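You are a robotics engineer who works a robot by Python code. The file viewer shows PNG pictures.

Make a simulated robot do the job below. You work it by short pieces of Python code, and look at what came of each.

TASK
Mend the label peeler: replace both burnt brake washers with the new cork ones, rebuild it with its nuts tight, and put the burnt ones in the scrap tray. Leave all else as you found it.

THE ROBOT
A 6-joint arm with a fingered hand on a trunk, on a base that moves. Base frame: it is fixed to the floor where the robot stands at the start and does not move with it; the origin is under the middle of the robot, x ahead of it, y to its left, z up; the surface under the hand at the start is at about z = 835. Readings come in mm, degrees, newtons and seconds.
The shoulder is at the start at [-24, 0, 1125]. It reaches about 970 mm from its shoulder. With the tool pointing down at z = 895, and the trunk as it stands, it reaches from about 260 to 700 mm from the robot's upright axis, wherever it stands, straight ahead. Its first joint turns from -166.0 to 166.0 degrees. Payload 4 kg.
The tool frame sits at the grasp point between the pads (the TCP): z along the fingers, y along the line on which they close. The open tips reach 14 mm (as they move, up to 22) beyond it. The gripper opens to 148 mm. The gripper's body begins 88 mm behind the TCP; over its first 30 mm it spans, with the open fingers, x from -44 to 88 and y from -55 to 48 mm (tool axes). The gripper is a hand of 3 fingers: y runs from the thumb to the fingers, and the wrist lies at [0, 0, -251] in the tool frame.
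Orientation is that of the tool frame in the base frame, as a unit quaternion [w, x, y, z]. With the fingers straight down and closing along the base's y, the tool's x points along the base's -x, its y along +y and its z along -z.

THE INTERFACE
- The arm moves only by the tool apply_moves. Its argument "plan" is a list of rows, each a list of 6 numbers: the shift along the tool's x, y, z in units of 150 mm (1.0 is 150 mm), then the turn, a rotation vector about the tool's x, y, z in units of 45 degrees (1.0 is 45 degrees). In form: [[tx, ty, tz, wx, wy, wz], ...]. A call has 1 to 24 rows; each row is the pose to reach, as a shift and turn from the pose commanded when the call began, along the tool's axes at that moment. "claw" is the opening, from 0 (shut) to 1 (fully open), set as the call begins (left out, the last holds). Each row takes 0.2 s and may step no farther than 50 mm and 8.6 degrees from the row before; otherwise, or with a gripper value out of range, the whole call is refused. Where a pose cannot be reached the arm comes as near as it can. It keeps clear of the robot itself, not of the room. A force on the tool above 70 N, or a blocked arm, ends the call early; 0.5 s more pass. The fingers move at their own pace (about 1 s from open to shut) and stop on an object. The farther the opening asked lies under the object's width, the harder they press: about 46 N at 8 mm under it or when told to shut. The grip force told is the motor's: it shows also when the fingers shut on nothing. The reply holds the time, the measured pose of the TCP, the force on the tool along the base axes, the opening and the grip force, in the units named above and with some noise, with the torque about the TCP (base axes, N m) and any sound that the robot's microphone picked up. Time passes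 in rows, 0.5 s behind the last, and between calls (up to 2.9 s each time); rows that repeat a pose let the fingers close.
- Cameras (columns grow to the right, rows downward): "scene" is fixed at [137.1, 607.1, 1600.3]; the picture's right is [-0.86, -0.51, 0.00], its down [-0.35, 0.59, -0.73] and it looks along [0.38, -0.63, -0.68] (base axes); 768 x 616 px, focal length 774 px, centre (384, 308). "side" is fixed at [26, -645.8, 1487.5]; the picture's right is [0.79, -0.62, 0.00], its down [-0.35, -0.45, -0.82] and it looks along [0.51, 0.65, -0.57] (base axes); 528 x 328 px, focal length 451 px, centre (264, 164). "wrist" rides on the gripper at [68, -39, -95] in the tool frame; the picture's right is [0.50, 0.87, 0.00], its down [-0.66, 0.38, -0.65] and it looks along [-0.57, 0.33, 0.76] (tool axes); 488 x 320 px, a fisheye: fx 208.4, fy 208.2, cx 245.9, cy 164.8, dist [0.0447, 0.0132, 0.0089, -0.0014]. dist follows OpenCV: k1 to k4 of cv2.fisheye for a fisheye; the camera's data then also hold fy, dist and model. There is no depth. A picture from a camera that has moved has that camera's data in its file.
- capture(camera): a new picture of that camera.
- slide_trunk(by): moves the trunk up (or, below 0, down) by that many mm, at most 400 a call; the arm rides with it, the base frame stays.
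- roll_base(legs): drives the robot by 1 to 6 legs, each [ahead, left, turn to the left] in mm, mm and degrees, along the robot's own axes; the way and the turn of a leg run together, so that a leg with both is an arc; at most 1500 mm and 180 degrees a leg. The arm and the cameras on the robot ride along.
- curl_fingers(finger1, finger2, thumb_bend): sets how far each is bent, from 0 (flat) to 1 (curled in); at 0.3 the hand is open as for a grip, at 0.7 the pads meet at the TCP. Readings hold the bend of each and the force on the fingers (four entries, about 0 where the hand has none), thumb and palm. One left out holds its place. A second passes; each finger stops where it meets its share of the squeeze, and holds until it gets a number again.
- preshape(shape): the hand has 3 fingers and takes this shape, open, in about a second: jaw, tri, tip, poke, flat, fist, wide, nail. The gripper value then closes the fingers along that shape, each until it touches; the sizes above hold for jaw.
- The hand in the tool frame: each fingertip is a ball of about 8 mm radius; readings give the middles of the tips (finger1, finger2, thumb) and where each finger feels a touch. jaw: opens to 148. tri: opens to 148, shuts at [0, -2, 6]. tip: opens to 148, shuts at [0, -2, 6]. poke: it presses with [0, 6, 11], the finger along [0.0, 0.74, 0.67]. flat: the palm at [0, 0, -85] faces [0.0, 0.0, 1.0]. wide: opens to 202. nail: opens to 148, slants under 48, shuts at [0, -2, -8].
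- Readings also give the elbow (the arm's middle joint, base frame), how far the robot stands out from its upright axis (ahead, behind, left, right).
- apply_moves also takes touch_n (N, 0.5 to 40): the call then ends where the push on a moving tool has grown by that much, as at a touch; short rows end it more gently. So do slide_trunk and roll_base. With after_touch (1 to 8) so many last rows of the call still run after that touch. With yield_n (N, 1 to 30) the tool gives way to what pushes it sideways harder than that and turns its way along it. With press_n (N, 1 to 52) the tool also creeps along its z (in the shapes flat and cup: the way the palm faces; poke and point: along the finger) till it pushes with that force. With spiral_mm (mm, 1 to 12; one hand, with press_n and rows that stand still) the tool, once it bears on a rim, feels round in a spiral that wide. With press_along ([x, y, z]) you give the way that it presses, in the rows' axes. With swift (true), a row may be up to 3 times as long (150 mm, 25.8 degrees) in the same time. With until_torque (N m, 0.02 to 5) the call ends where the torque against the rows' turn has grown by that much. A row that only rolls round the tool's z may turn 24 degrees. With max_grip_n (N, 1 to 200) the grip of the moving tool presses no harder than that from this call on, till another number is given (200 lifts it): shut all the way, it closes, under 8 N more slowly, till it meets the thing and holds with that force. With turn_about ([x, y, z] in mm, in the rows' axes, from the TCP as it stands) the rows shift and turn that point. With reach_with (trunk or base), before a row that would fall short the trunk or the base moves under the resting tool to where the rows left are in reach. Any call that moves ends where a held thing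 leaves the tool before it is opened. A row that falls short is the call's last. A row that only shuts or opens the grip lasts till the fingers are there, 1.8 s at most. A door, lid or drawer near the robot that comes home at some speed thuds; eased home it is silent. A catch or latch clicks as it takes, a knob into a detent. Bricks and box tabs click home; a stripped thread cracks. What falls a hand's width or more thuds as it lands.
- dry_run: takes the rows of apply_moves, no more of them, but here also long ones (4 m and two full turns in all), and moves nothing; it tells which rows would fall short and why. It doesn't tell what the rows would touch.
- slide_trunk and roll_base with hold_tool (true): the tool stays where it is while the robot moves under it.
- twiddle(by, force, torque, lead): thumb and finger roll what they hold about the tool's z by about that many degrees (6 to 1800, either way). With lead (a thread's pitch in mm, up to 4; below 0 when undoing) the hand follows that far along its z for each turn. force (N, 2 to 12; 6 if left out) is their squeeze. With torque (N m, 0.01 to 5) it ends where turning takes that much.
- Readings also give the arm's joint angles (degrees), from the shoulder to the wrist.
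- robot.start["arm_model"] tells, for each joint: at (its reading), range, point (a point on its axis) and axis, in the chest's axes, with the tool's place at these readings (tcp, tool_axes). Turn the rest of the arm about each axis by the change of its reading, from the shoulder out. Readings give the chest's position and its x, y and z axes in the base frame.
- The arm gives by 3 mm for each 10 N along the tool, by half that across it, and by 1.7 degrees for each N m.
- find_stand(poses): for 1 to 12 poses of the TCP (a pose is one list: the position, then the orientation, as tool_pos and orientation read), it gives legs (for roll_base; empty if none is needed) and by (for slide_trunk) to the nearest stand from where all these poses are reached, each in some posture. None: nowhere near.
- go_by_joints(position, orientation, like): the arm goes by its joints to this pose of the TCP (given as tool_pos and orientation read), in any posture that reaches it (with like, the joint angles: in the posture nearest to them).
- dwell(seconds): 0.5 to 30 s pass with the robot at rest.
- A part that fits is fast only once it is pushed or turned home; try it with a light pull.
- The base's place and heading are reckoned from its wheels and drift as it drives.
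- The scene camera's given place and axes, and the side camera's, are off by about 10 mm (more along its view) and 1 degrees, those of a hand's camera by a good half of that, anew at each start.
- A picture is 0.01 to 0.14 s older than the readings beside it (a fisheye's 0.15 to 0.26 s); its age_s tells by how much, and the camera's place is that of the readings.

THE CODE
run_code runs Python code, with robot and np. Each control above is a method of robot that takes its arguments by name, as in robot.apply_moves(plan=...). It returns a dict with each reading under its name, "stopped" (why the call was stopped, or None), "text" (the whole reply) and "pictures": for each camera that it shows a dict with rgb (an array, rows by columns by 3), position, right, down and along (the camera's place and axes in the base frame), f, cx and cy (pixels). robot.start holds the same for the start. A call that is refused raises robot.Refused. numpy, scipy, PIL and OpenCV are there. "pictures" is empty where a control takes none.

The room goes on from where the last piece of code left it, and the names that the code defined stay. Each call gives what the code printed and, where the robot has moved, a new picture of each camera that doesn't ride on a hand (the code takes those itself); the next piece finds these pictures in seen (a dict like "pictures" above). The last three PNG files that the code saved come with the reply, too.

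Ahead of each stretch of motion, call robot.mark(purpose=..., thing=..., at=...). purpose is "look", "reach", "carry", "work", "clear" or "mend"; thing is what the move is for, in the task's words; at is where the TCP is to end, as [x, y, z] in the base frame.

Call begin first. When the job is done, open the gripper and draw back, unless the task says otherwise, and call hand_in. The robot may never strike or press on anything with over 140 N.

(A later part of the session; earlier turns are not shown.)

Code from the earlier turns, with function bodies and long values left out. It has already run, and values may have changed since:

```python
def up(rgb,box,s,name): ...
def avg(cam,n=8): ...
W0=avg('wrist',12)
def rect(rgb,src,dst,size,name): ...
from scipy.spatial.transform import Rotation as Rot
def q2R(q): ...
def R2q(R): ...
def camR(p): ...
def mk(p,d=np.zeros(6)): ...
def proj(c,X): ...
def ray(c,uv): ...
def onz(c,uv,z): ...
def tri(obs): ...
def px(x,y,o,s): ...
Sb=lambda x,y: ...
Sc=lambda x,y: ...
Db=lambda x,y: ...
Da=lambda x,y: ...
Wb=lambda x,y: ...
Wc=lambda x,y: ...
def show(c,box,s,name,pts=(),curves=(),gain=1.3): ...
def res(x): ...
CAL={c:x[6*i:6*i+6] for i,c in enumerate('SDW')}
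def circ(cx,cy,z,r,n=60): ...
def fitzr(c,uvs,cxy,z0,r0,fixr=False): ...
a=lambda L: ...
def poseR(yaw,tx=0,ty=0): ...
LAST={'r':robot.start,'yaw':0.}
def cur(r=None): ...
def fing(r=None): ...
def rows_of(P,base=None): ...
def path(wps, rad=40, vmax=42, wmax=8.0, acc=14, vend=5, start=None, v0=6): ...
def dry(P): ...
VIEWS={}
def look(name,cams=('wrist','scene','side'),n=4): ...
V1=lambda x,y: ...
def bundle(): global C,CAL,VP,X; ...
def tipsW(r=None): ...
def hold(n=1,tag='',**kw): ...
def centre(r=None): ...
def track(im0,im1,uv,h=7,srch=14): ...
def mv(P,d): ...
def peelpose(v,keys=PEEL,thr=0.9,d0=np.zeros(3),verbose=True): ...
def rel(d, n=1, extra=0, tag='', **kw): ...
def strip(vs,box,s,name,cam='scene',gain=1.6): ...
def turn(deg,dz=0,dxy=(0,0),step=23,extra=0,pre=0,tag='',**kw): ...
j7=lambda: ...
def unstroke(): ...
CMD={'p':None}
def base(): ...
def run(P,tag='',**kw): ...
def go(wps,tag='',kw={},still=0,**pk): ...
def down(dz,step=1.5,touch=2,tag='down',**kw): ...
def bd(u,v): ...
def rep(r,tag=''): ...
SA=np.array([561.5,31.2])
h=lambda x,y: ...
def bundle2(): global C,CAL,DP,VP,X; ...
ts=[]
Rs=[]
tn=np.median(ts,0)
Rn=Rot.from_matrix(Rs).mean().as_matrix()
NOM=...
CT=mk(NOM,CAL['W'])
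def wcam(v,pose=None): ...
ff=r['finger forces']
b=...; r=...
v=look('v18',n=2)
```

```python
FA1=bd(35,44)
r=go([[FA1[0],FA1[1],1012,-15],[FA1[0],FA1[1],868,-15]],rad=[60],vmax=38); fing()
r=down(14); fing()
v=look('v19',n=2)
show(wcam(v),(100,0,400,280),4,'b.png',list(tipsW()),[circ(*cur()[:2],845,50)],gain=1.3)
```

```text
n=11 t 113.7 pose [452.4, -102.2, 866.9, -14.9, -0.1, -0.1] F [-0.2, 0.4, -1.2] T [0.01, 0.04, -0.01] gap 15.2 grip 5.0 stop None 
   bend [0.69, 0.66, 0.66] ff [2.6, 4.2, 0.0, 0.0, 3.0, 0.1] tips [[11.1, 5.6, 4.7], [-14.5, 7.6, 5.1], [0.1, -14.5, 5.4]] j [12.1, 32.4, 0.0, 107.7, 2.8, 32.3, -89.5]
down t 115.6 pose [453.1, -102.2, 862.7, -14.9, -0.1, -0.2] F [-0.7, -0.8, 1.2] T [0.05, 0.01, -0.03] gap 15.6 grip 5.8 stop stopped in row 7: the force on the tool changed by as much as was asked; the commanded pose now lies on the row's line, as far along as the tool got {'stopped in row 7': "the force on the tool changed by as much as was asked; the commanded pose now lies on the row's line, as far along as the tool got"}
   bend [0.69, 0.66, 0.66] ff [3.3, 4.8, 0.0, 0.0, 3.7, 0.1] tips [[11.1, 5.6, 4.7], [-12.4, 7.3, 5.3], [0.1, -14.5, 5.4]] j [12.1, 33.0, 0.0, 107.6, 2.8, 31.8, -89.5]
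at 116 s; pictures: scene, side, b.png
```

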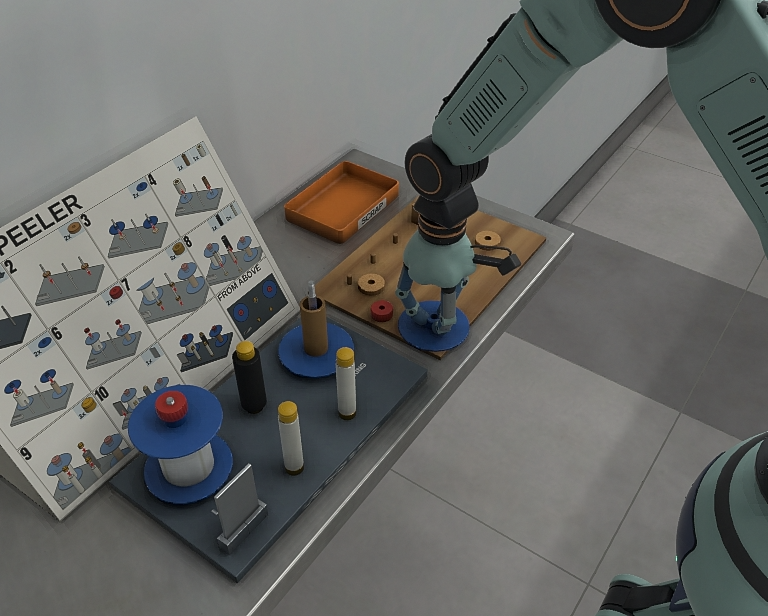

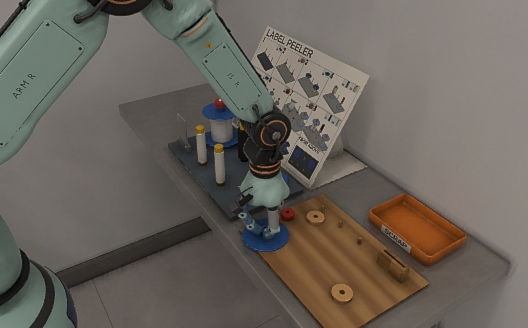

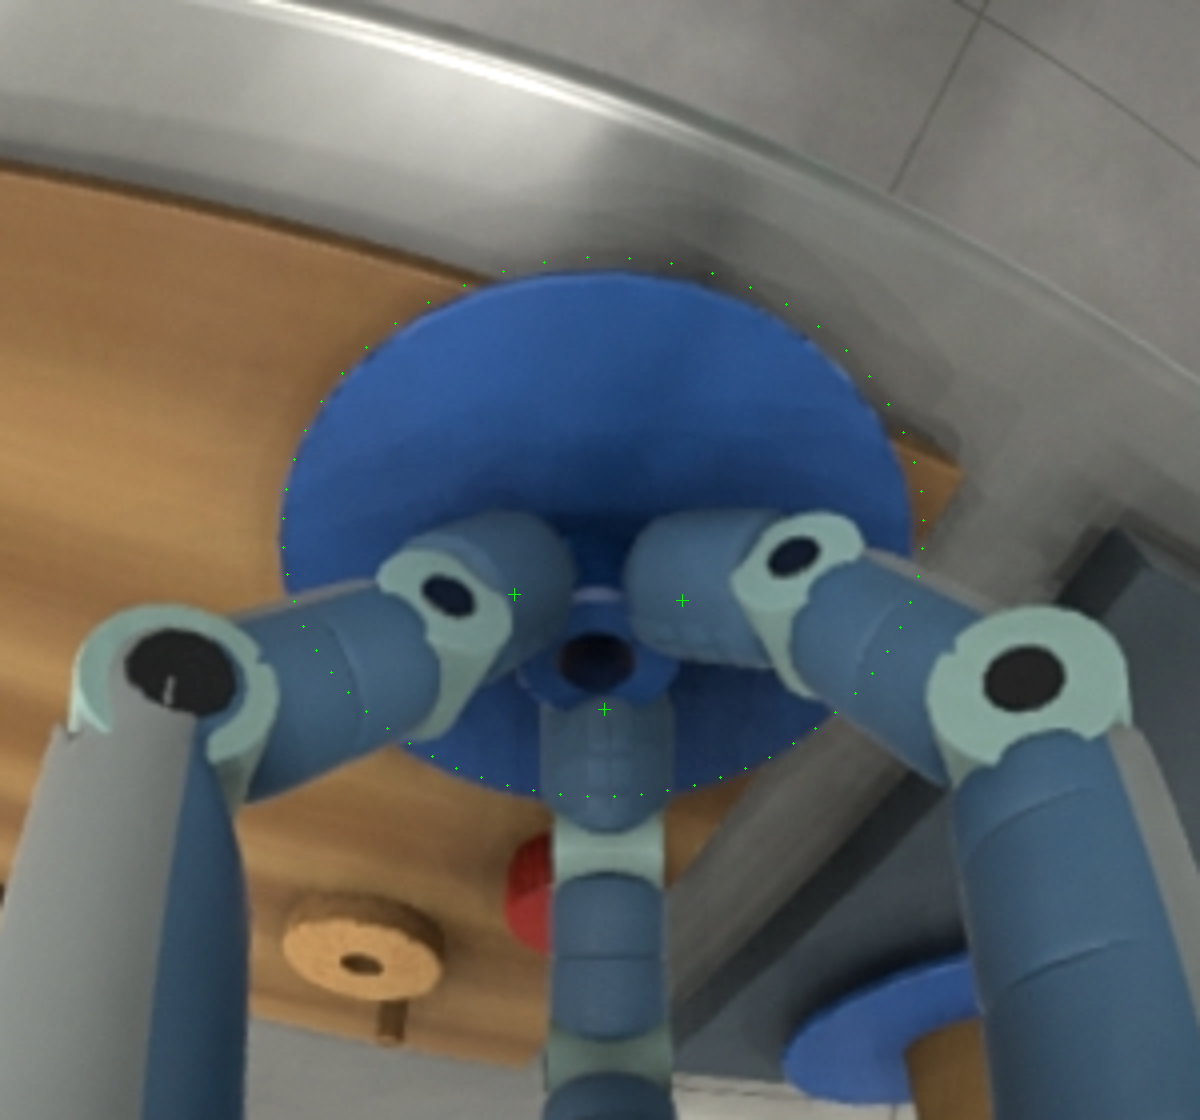

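```python
def release(gap,thing,up=0.5):
    b=base(); robot.mark(purpose='clear',thing=thing,at=[b[0],b[1],b[2]+40])
    return run([b+[0,0,up,0,0,0]],'open',claw=gap/148)
def grip(gap,f,n=1):
    b=base(); r=run([b]*n,'grip',claw=gap/148,max_grip_n=f); fing(); print('   centre',centre()); return r
def held(thr=1.5):
    ff=LAST['r']['finger forces']; return min(ff[0],ff[1],ff[4])>thr
release(46,'upper flange of the backing reel'); b=base()
robot.mark(purpose='reach',thing='card core of the backing reel',at=[*SA,928])
r=go([[b[0],b[1],1012,-15],[*SA,1012,-15],[*SA,928,-15]],rad=[60,20],vmax=42); fing()
v=look('v20',n=2)
show(wcam(v),(150,30,350,260),5,'b.png',list(tipsW())+[[*SA,977.5]],[circ(*SA,940,16,30)],gain=1.3)
r=grip(19,7)
```

```text
open t 116.9 pose [453.1, -102.2, 862.4, -14.9, -0.1, -0.2] F [-0.4, -0.3, -0.6] T [0.03, 0.02, 0.01] gap 45.5 grip 0.1 stop None 
 n=12 t 119.7 pose [561.6, 31.2, 928.6, -14.9, 0.1, -0.0] F [-0.5, 0.1, 0.2] T [0.02, -0.01, 0.01] gap 45.9 grip 0.1 stop None 
   bend [0.58, 0.57, 0.58] ff [0.0, 0.0, 0.0, 0.0, 0.0, 0.1] tips [[27.0, 16.3, 5.8], [-26.8, 15.3, 6.3], [-0.8, -31.0, 6.4]] j [-3.1, 37.4, 0.0, 83.4, -0.3, 51.5, -71.8]
grip t 120.5 pose [561.6, 31.1, 928.9, -14.9, 0.1, -0.1] F [0.1, 0.3, 0.2] T [-0.01, 0.02, 0.01] gap 27.3 grip 6.6 stop None {'mean force': [0.21, 0.07, 0.22]}
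   bend [0.63, 0.63, 0.63] ff [5.1, 5.7, 0.1, 0.0, 5.2, 0.1] tips [[18.4, 11.1, 5.0], [-19.5, 11.2, 6.3], [-0.1, -20.9, 6.0]] j [-3.1, 37.4, 0.0, 83.5, -0.3, 51.5, -71.8]
   centre [562.36  31.66 923.14  21.63]
at 121 s; pictures: scene, side, b.png
```

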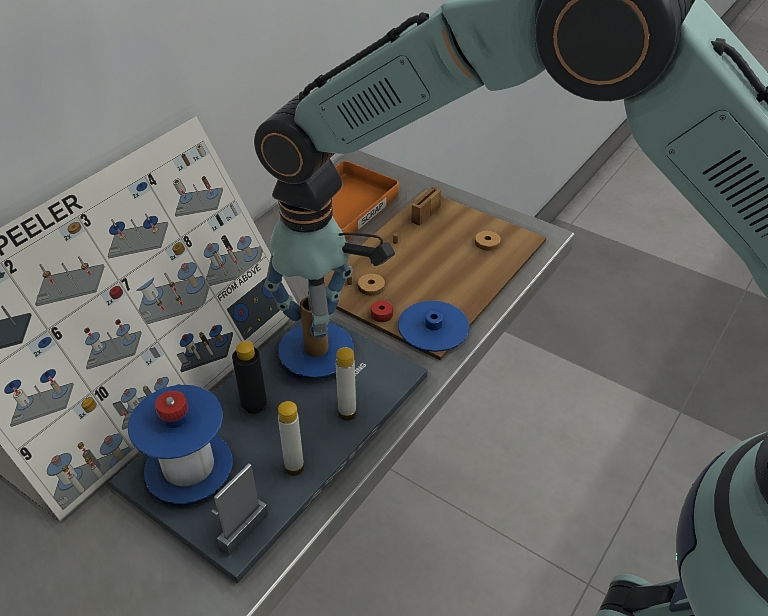

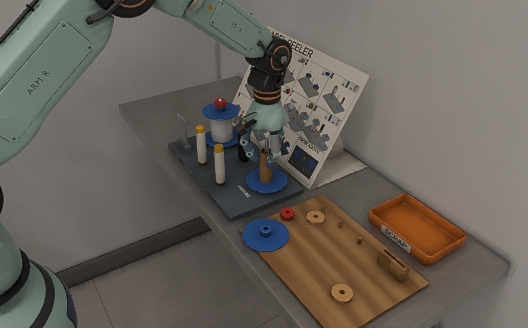

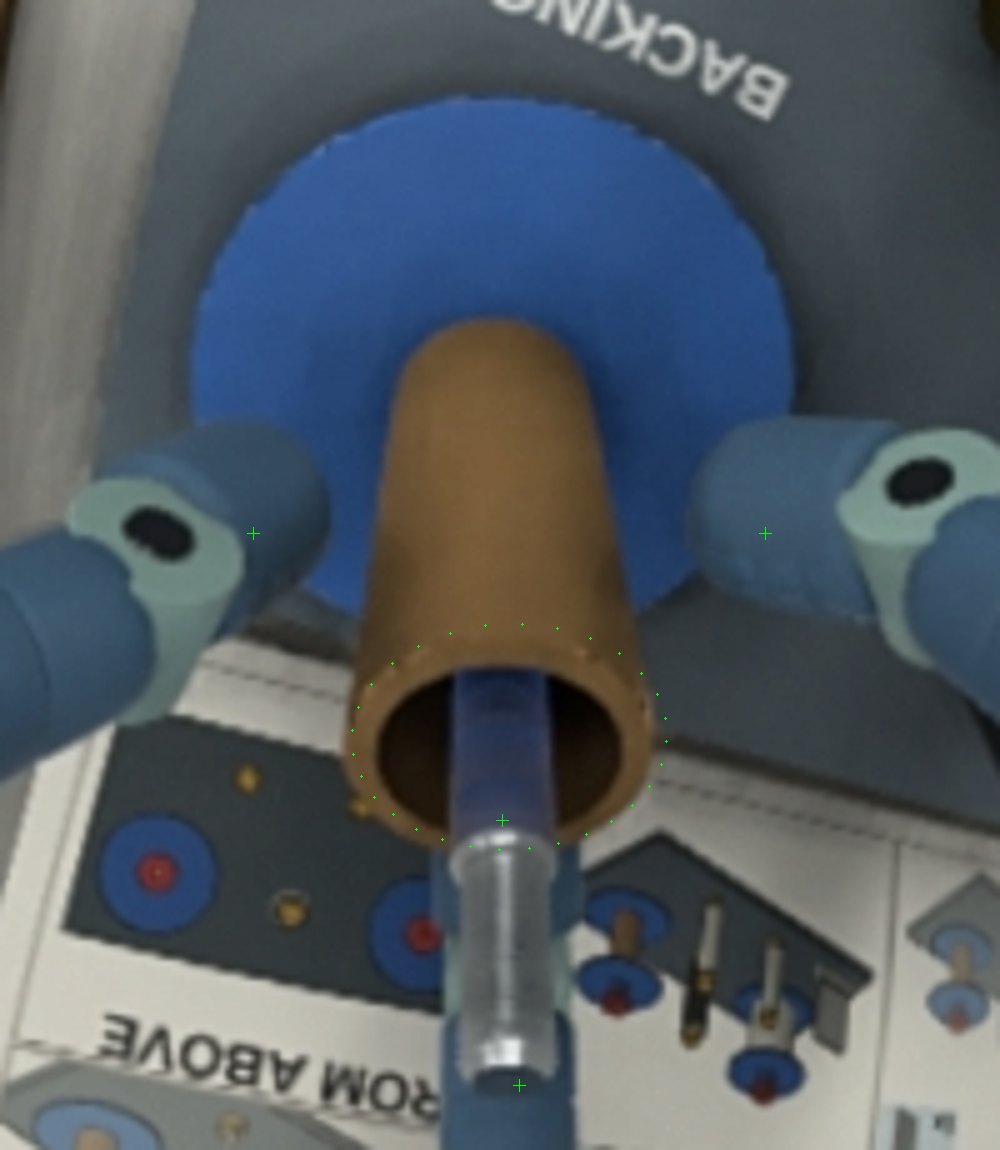

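```python
CA=bd(128,128)
robot.mark(purpose='carry',thing='card core of the backing reel',at=[*CA,907])
r=go([[*SA,1078,-15],[*CA,1060,-15],[*CA,914,-15]],rad=[24,70],vmax=40,acc=10,v0=3); fing()
v=look('v21',n=2)
r=down(14,touch=1.5); fing()
show(wcam(v),(100,0,400,280),4,'b.png',list(tipsW()),gain=1.3)
show(mk(v['scene'],CAL['S']),(260,170,450,390),6,'a.png',gain=1.4)
```

```text
n=17 t 124.3 pose [537.1, -194.7, 912.4, -14.9, 0.1, -0.0] F [0.2, 0.0, -0.3] T [0.02, 0.01, 0.02] gap 27.4 grip 7.2 stop None 
   bend [0.63, 0.62, 0.63] ff [5.3, 5.5, 0.0, 0.0, 5.7, 0.0] tips [[17.6, 10.3, 5.7], [-19.5, 11.2, 6.3], [-0.2, -20.2, 5.7]] j [19.4, 40.3, 0.0, 81.4, 3.5, 51.1, -96.5]
down t 126.1 pose [536.6, -195.1, 906.4, -14.9, 0.1, -0.1] F [0.9, -0.2, 0.1] T [0.02, 0.01, 0.0] gap 27.2 grip 7.4 stop stopped in row 6: the force on the tool changed by as much as was asked; the commanded pose now lies on the row's line, as far along as the tool got {'stopped in row 6': "the force on the tool changed by as much as was asked; the commanded pose now lies on the row's line, as far along as the tool got"}
   bend [0.63, 0.63, 0.63] ff [5.6, 5.8, 0.0, 0.0, 5.9, 0.0] tips [[18.1, 11.4, 5.3], [-19.5, 11.2, 6.3], [-0.2, -20.2, 5.7]] j [19.5, 40.7, 0.0, 81.7, 3.5, 50.5, -96.6]
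at 126 s; pictures: scene, side, b.png, a.png
```

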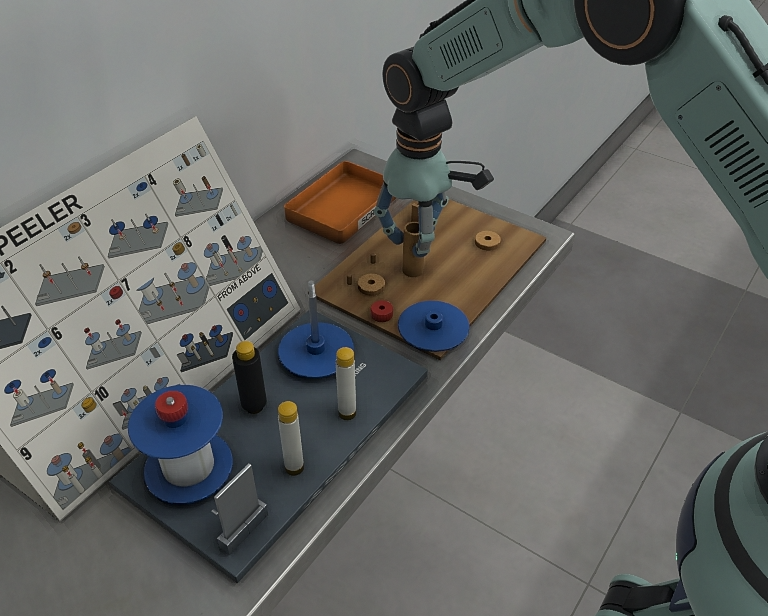

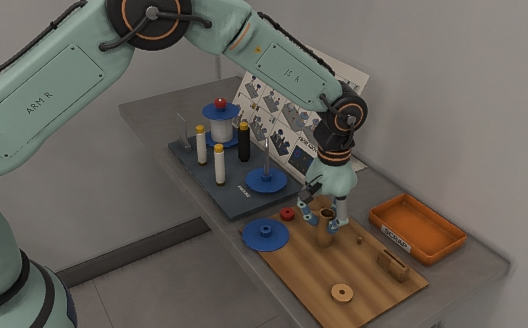

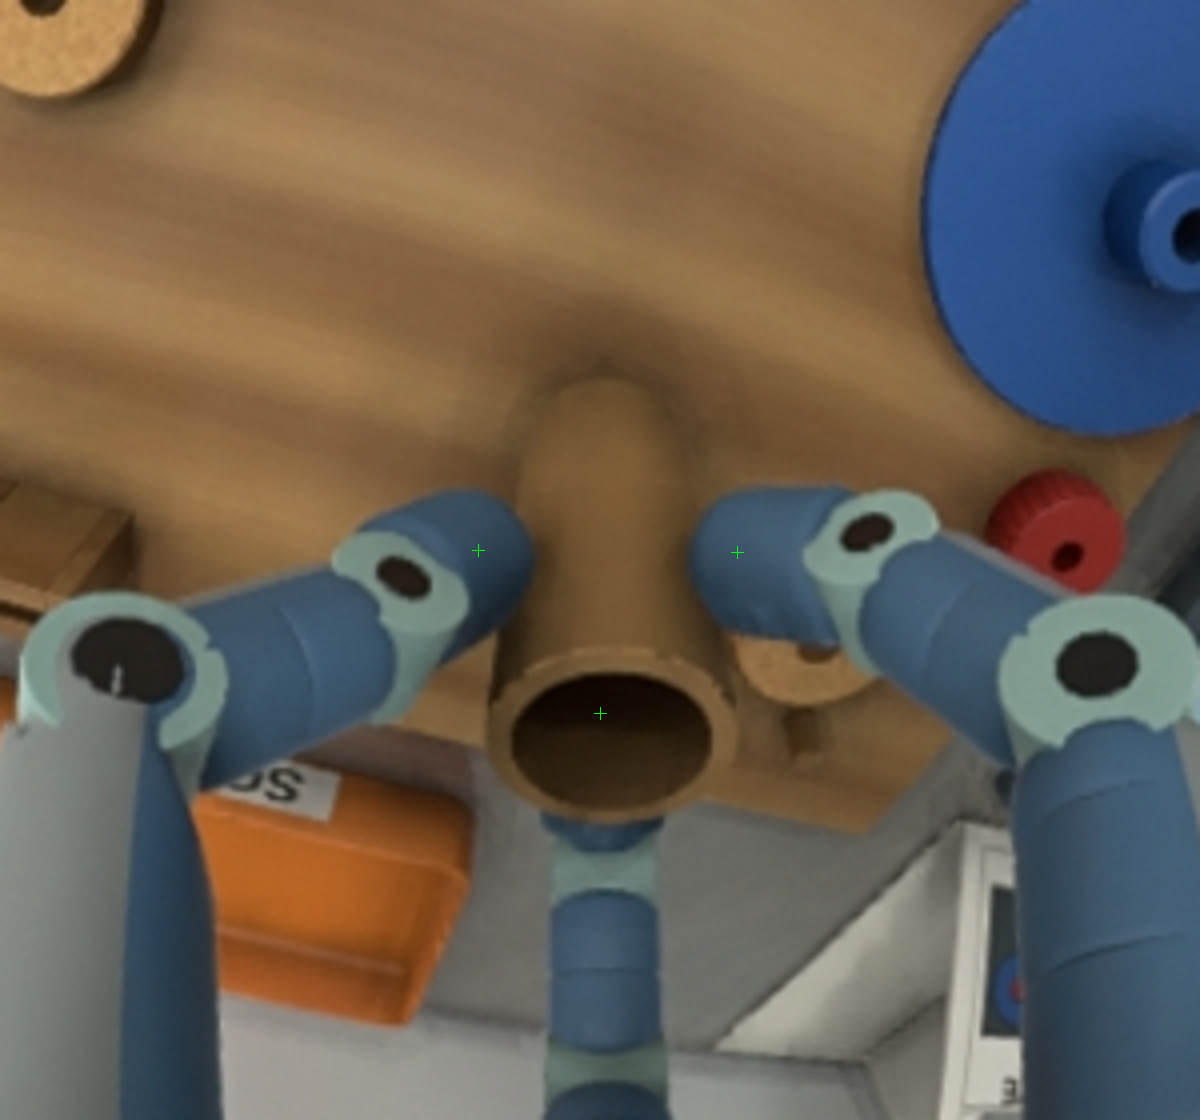

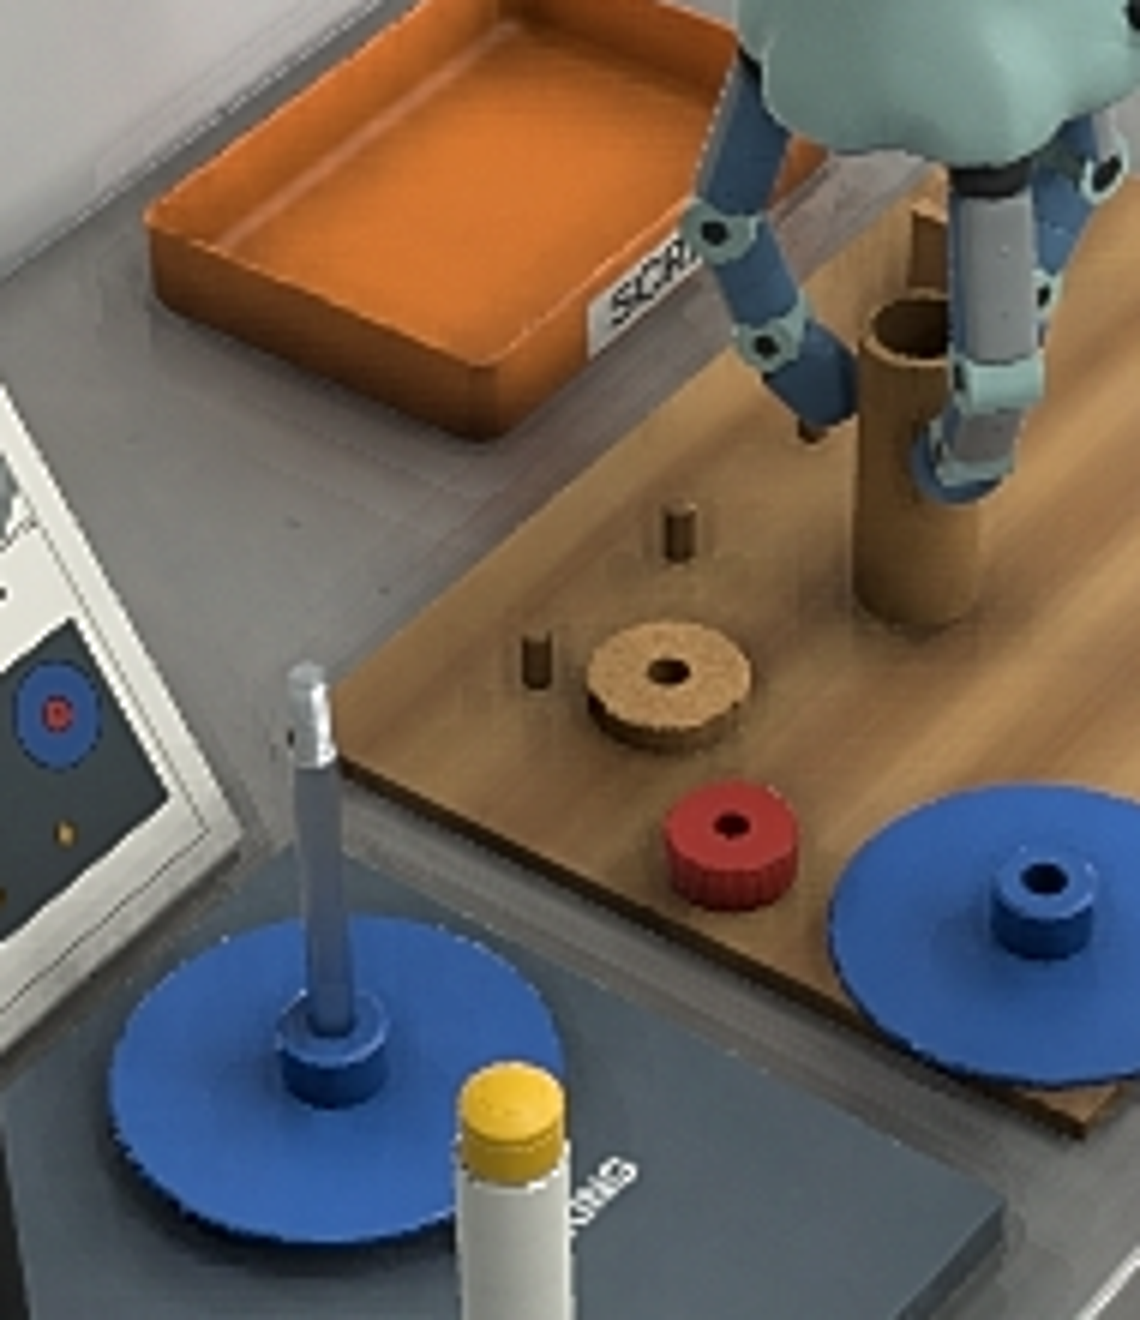

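```python
def inplane(uv,e,n,off):
    d=ray(CT,uv)[0]; t=(off-CT['t']@n)/(d@n); P=CT['t']+t*d; return np.array([P@e,P[2]]).round(1)
e1=np.array([.866,.5,0]); n1=np.array([.5,-.866,0]); et=np.array([0,-1.,0]); nt=np.array([1.,0,0])
F1={'148':((1276/3,485/3),(1207/3,313/3)),'63':((1215/3,486/3),(1044/3,365/3)),'26':((1109/3,501/3),(941/3,399/3)),'15':((100+1023/4,678/4),(100+793/4,556/4))}
TH={'148':((246/3,484/3),(300/3,312/3)),'63':((287/3,483/3),(501/3,397/3)),'26':((394/3,492/3),(602/3,432/3)),'15':((100+181/4,671/4),(100+448/4,596/4))}
for k in F1: print(k,'f1',inplane(F1[k][0],e1,n1,9),inplane(F1[k][1],e1,n1,8),'th',inplane(TH[k][0],et,nt,10),inplane(TH[k][1],et,nt,9))
def toolcurves(p,L):
    R=poseR(*p[3:]); return [p[:3]+c@R.T for c in L]
L=[circ(0,0,-85,40,48),circ(0,0,-95,48,48)]
for i,(k,cam,cal,box,s) in enumerate((('v1','scene','S',(270,40,430,240),6),('v0','side','D',(240,20,370,170),8),('v16','scene','S',(240,150,400,320),7))):
    v=VIEWS[k]; p=cur(v['r']); R=poseR(*p[3:])
    show(mk(v[cam],CAL[cal]),box,s,'abc'[i]+'.png',[p[:3]+R@q for q in ([0,48,-95],[0,0,0])]+list(tipsW(v['r'])),toolcurves(p,L),gain=1.2)
```

```text
148 f1 [ 67.1 -46.7] [ 79.  -14.1] th [ 66.1 -46.8] [ 78.3 -15.7]
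63 f1 [ 61.3 -43.4] [53.5 -9.7] th [ 62.5 -44.5] [ 46.6 -15.1]
26 f1 [ 50.  -39.3] [37.2 -7. ] th [ 52.  -39.8] [ 31.3 -13.1]
15 f1 [ 45.3 -37.8] [29.5 -6.4] th [ 47.3 -38.9] [ 25.9 -13.1]
at 126 s; pictures: a.png, b.png, c.png
```

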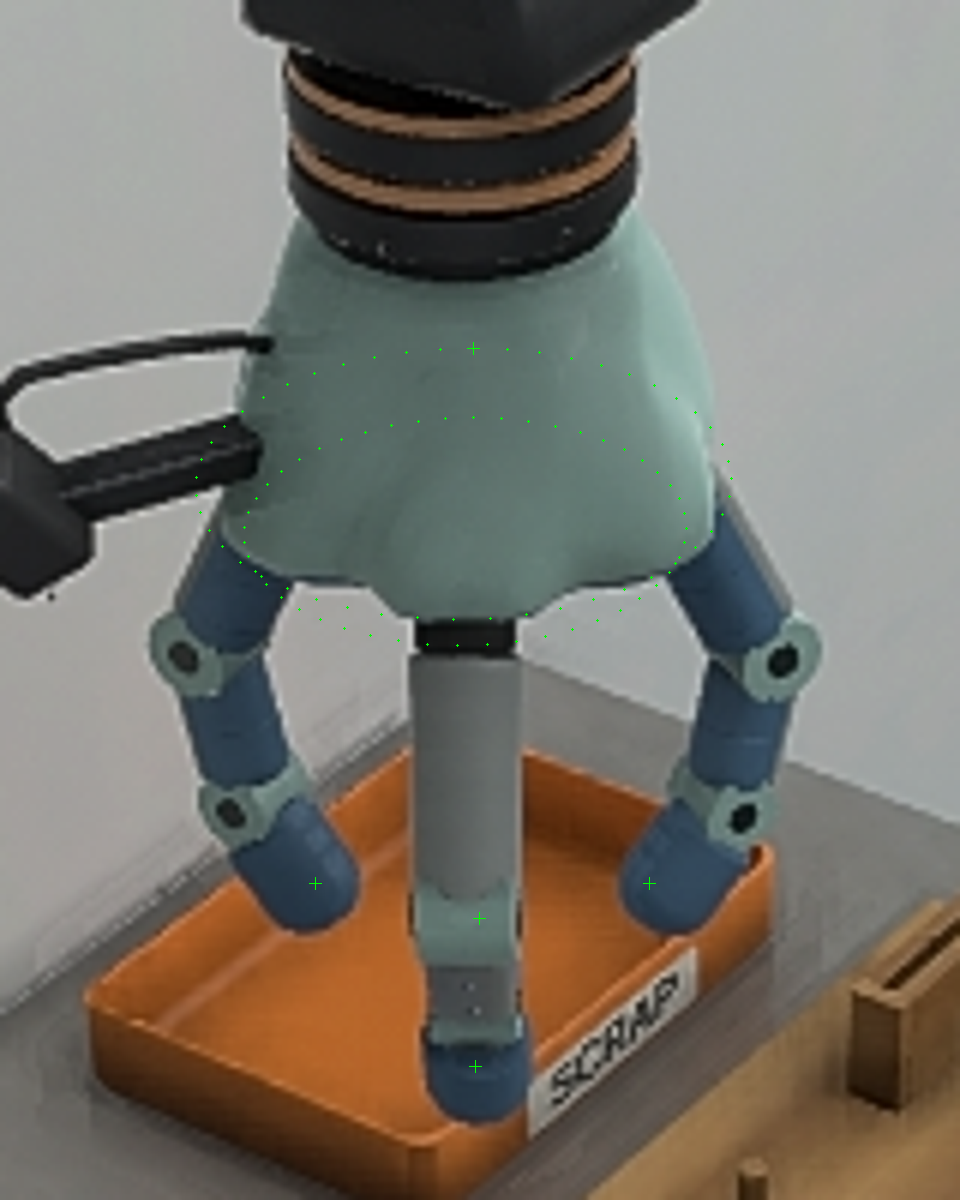

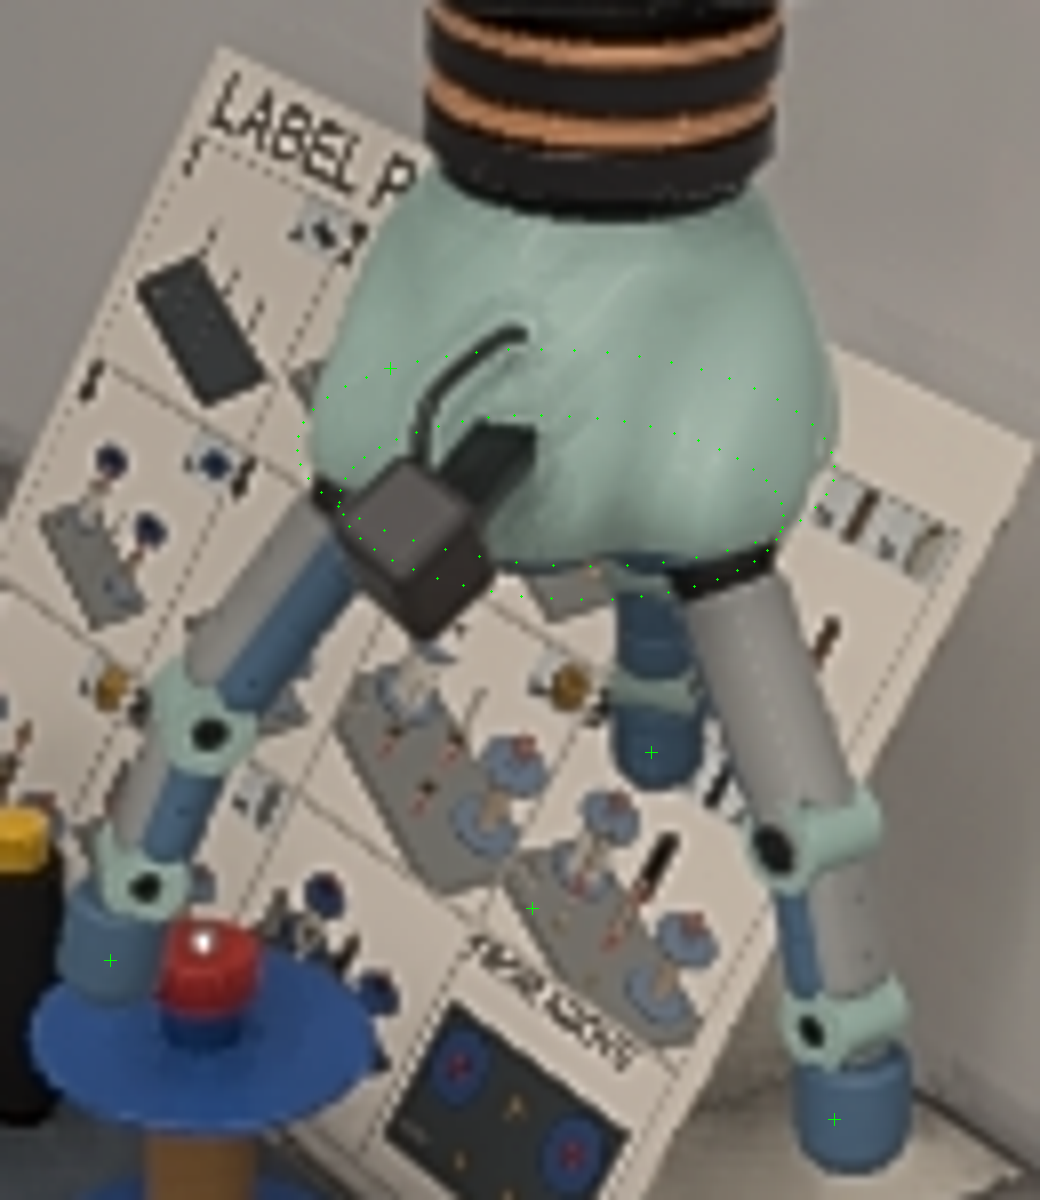

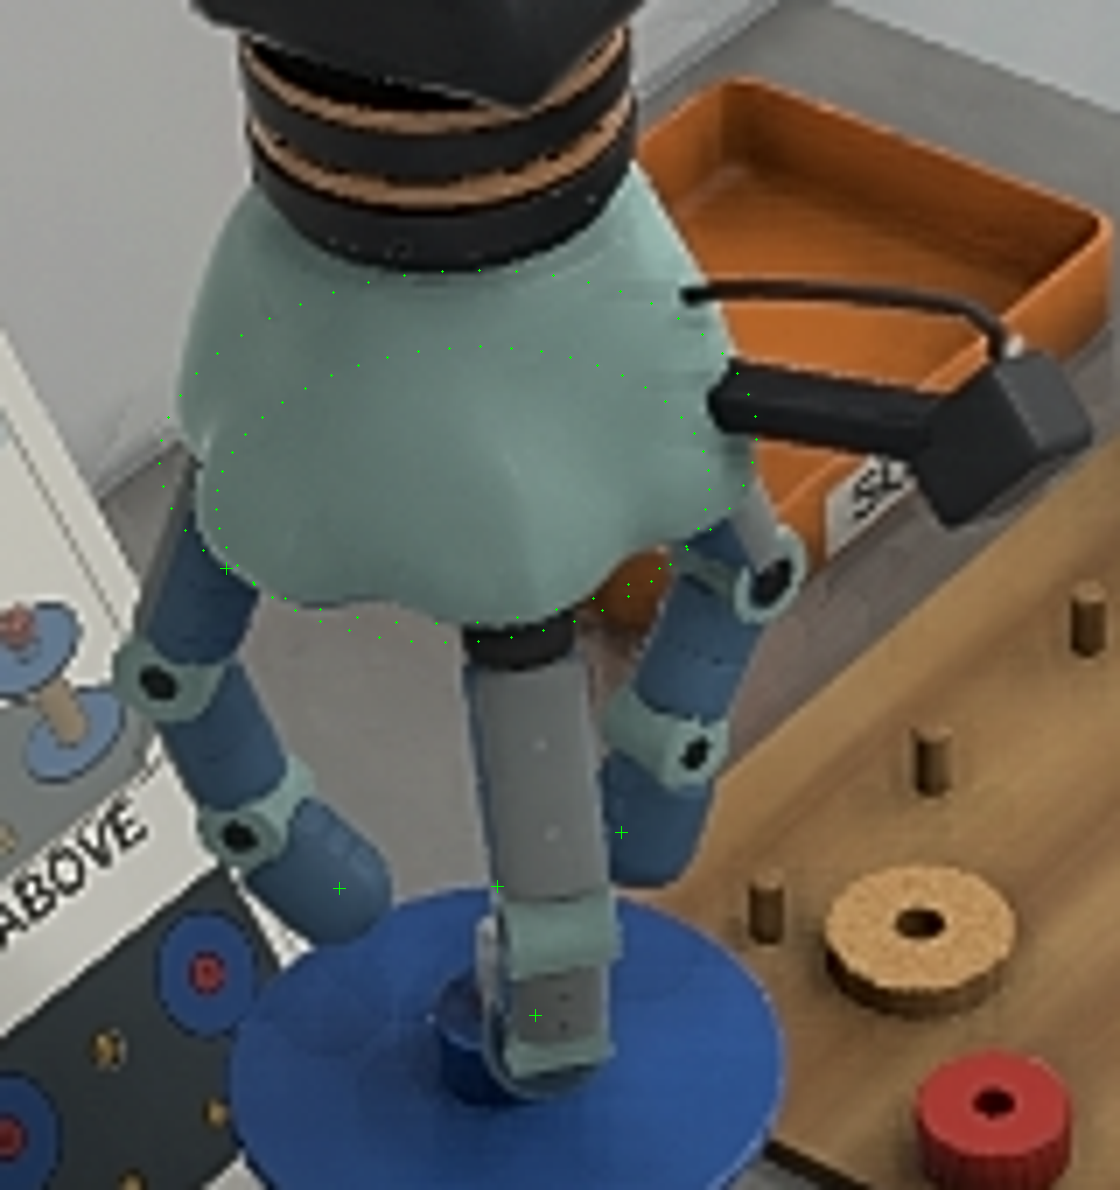

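```python
def tpose(G,yc,yaw,th,zc=6):
    # tool leans th degrees toward its thumb; G is where the tool point (0,yc,zc) is to be
    a=np.radians(yaw); tx,ty=th*np.cos(a),th*np.sin(a)
    return np.r_[np.array(G,float)-poseR(yaw,tx,ty)@[0,yc,zc],yaw,tx,ty]
CAp=cur()[:3].copy()
release(50,'card core of the backing reel'); b=base()
ap=tpose([SA[0],SA[1]-30,925],9.5,0,28); print(ap); dry([ap,tpose([*SA,857],14,0,28)])
robot.mark(purpose='reach',thing='lower flange of the backing reel',at=list(tpose([*SA,873],9.5,0,28)[:3]))
r=go([[b[0],b[1],962,-15],[550,-90,965,-6,17,0],ap],rad=[22,40],vmax=40); fing()
r=rep(robot.curl_fingers(thumb_bend=1.0)); fing()
v=look('v22',n=3)
show(wcam(v,base()),(60,0,440,320),3.5,'b.png',list(tipsW())+[[*SA,977.5]],gain=1.3)
show(mk(v['scene'],CAL['S']),(270,200,430,380),7,'a.png',list(tipsW()),gain=1.4)
show(mk(v['side'],CAL['D']),(225,95,335,205),9,'c.png',list(tipsW()),gain=1.4)
```

```text
open t 127.2 pose [536.9, -194.8, 908.3, -14.9, 0.1, -0.1] F [-0.3, -0.5, 0.2] T [0.0, 0.01, -0.01] gap 49.9 grip 0.0 stop None 
[561.5        -10.00483151 925.83770571   0.          28.
   0.        ]
every row is in reach
fingertips at the last pose, as now bent (base frame): [[533.0, 34.0, 857.0], [591.0, 34.0, 857.0], [561.0, -9.0, 834.0]]
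 n=9 t 129.5 pose [559.1, -9.1, 926.8, -0.0, 28.1, 0.1] F [0.6, 0.4, -0.7] T [0.0, 0.02, 0.01] gap 49.9 grip 0.1 stop None 
   bend [0.57, 0.56, 0.57] ff [0.0, 0.0, 0.0, 0.0, 0.1, 0.0] tips [[28.9, 15.4, 6.2], [-29.1, 15.8, 6.0], [0.4, -32.8, 6.2]] j [12.4, 42.0, 0.0, 80.5, 33.6, 61.2, -121.7]
 t 130.7 pose [559.0, -9.4, 926.8, 0.0, 28.1, -0.0] F [0.7, 0.9, 0.6] T [0.01, 0.0, 0.0] gap 22.9 grip 0.0 stop None {'mean force': [0.09, 0.17, 0.35]}
   bend [0.57, 0.56, 0.65] ff [0.0, 0.0, 0.0, 0.1, 0.1, 0.1] tips [[28.9, 15.4, 6.2], [-29.1, 15.8, 6.0], [0.3, -6.9, -3.8]] j [12.4, 42.0, 0.0, 80.6, 33.6, 61.2, -121.8]
at 131 s; pictures: scene, side, b.png, a.png, c.png
```

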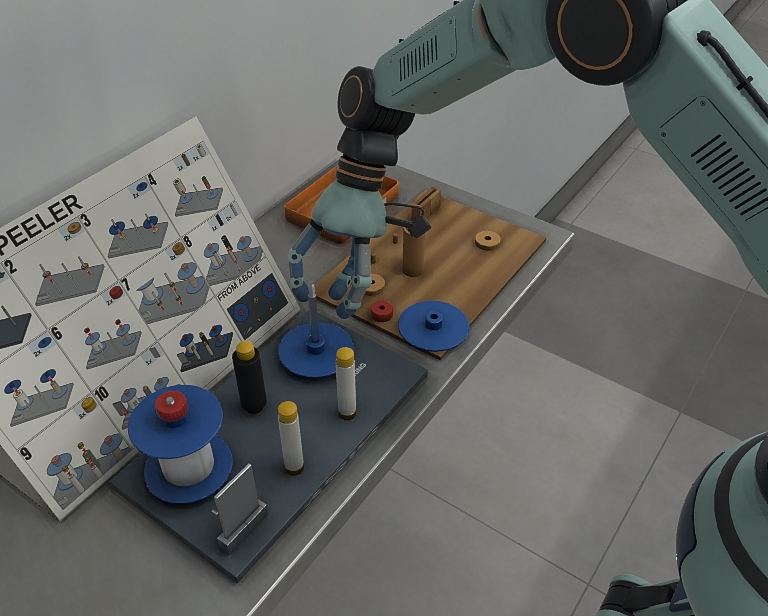

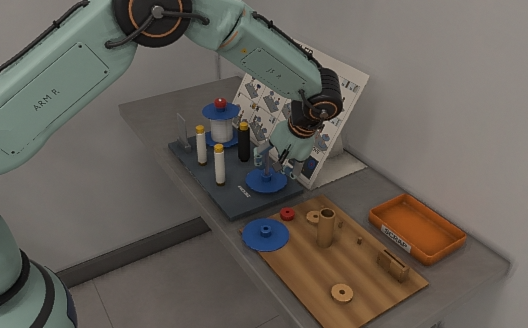

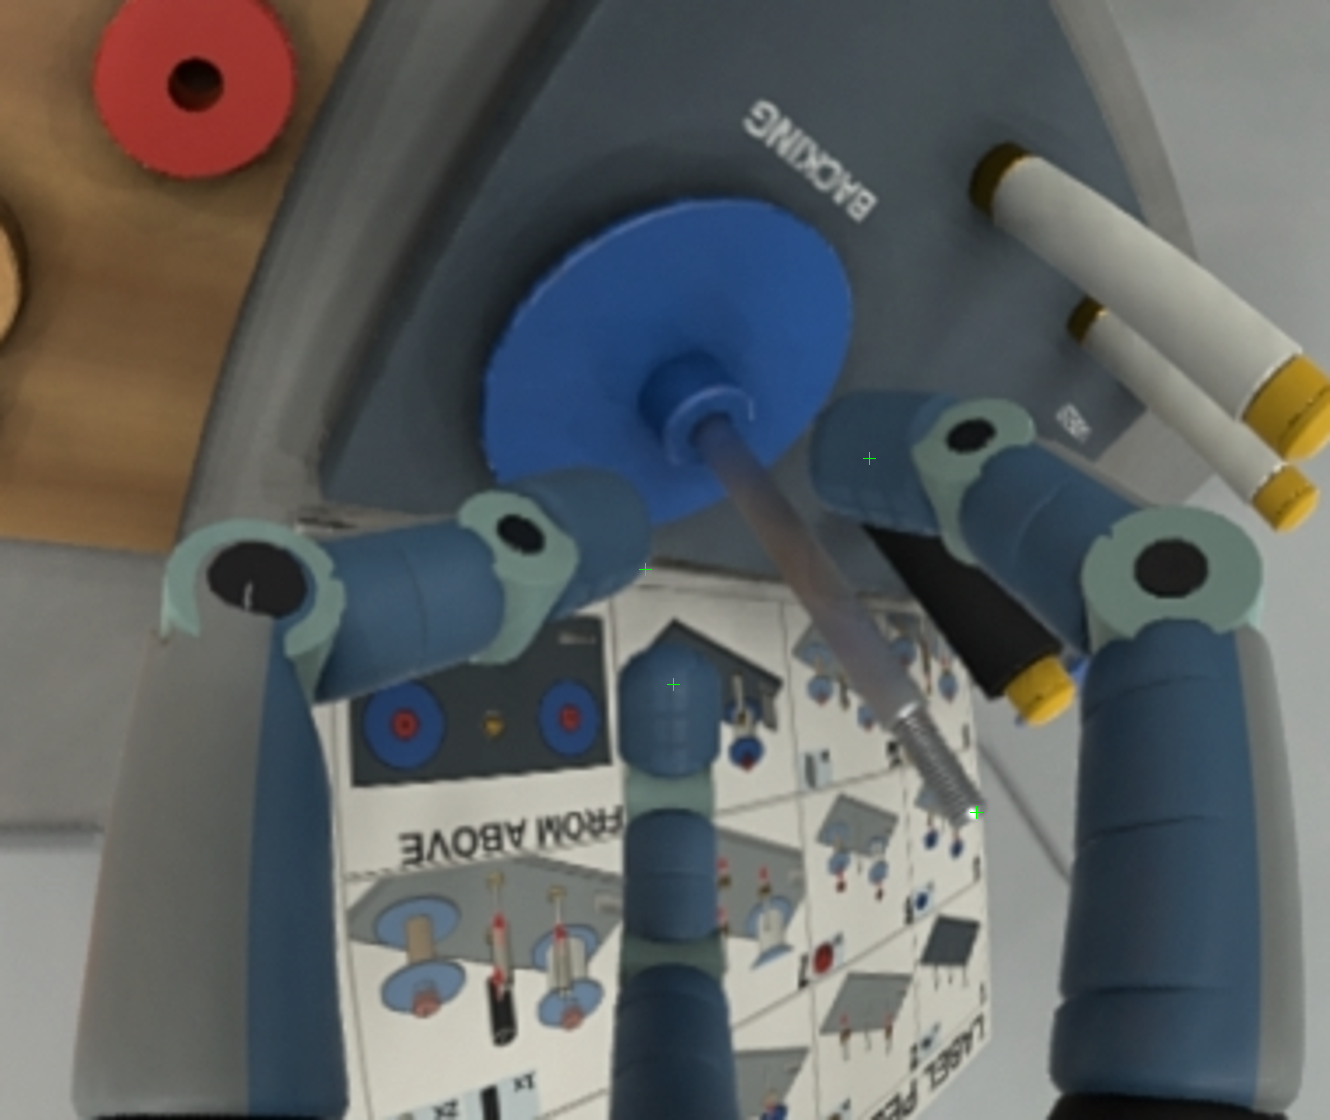

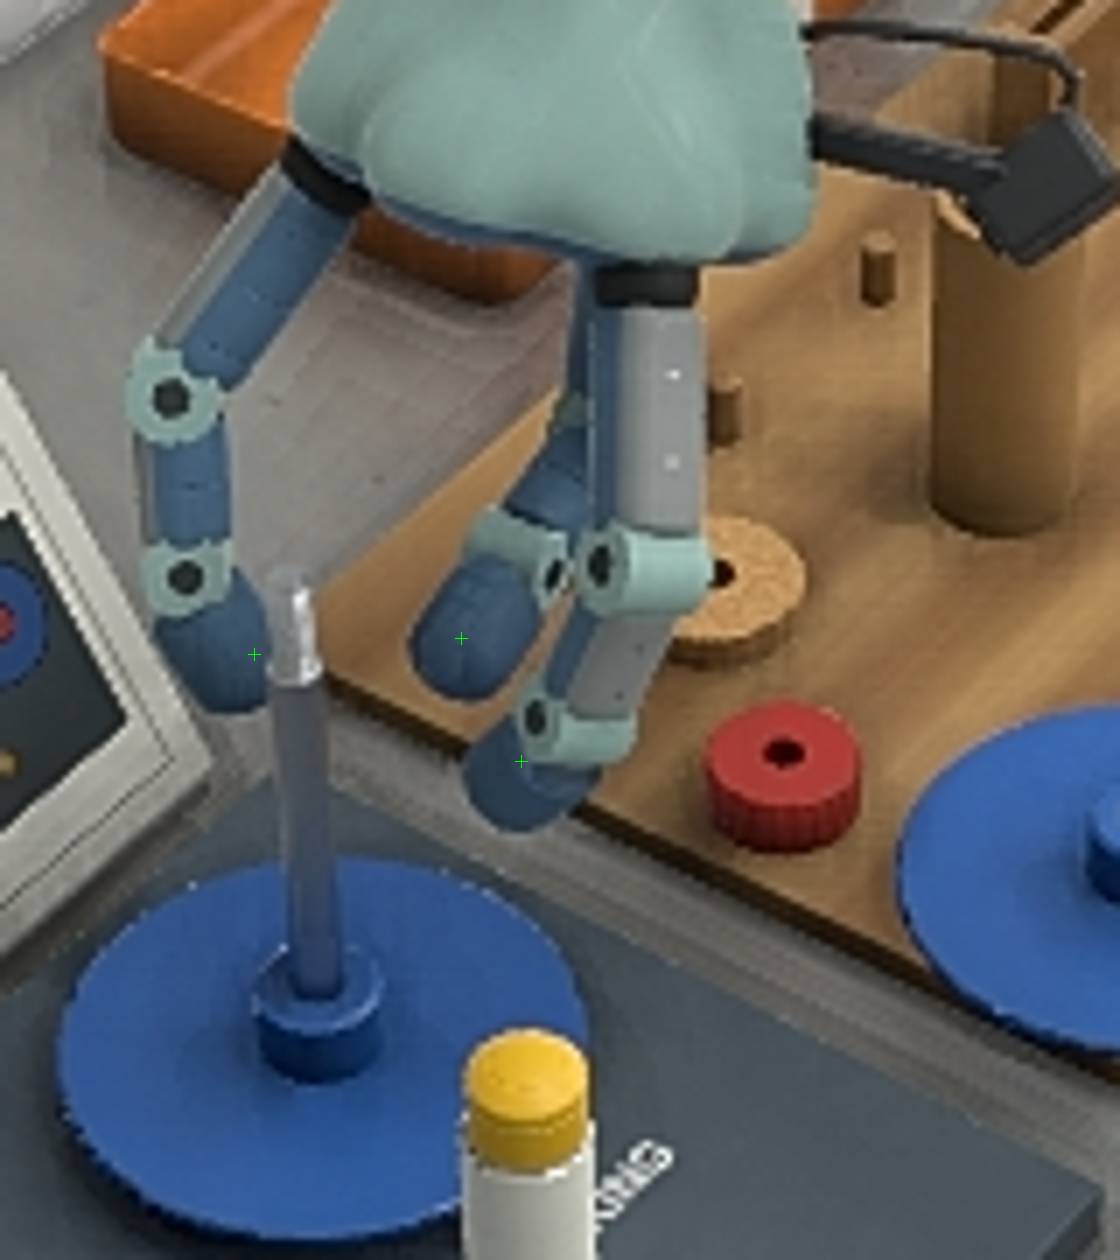

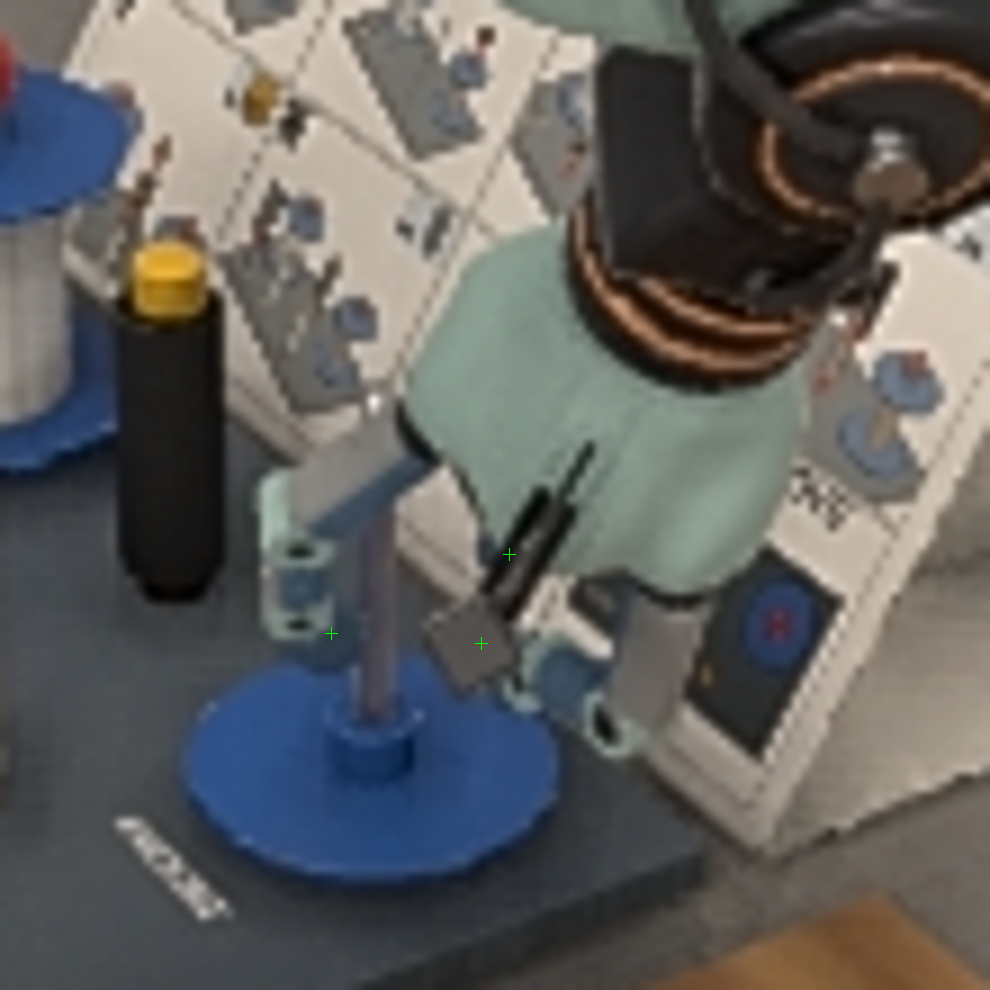

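```python
r=rep(robot.dwell(seconds=1.0)); fing()
v=look('v23',n=2)
show(wcam(v,base()),(60,0,440,320),3.5,'b.png',list(tipsW())+[[*SA,977.5]],gain=1.3)
show(mk(v['scene'],CAL['S']),(270,200,430,380),7,'a.png',list(tipsW()),gain=1.4)
```

```text
t 131.7 pose [559.0, -9.4, 926.8, 0.0, 28.1, -0.0] F [0.1, 0.4, 0.5] T [-0.01, 0.03, 0.0] gap 21.4 grip 0.0 stop None {'mean force': [-0.13, -0.04, 0.03]}
   bend [0.57, 0.56, 0.83] ff [0.0, 0.0, 0.1, 0.1, 0.1, 0.1] tips [[28.9, 15.4, 6.2], [-29.1, 15.8, 6.0], [0.5, 11.5, -16.5]] j [12.4, 42.0, 0.0, 80.6, 33.6, 61.2, -121.8]
at 132 s; pictures: scene, side, b.png, a.png
```

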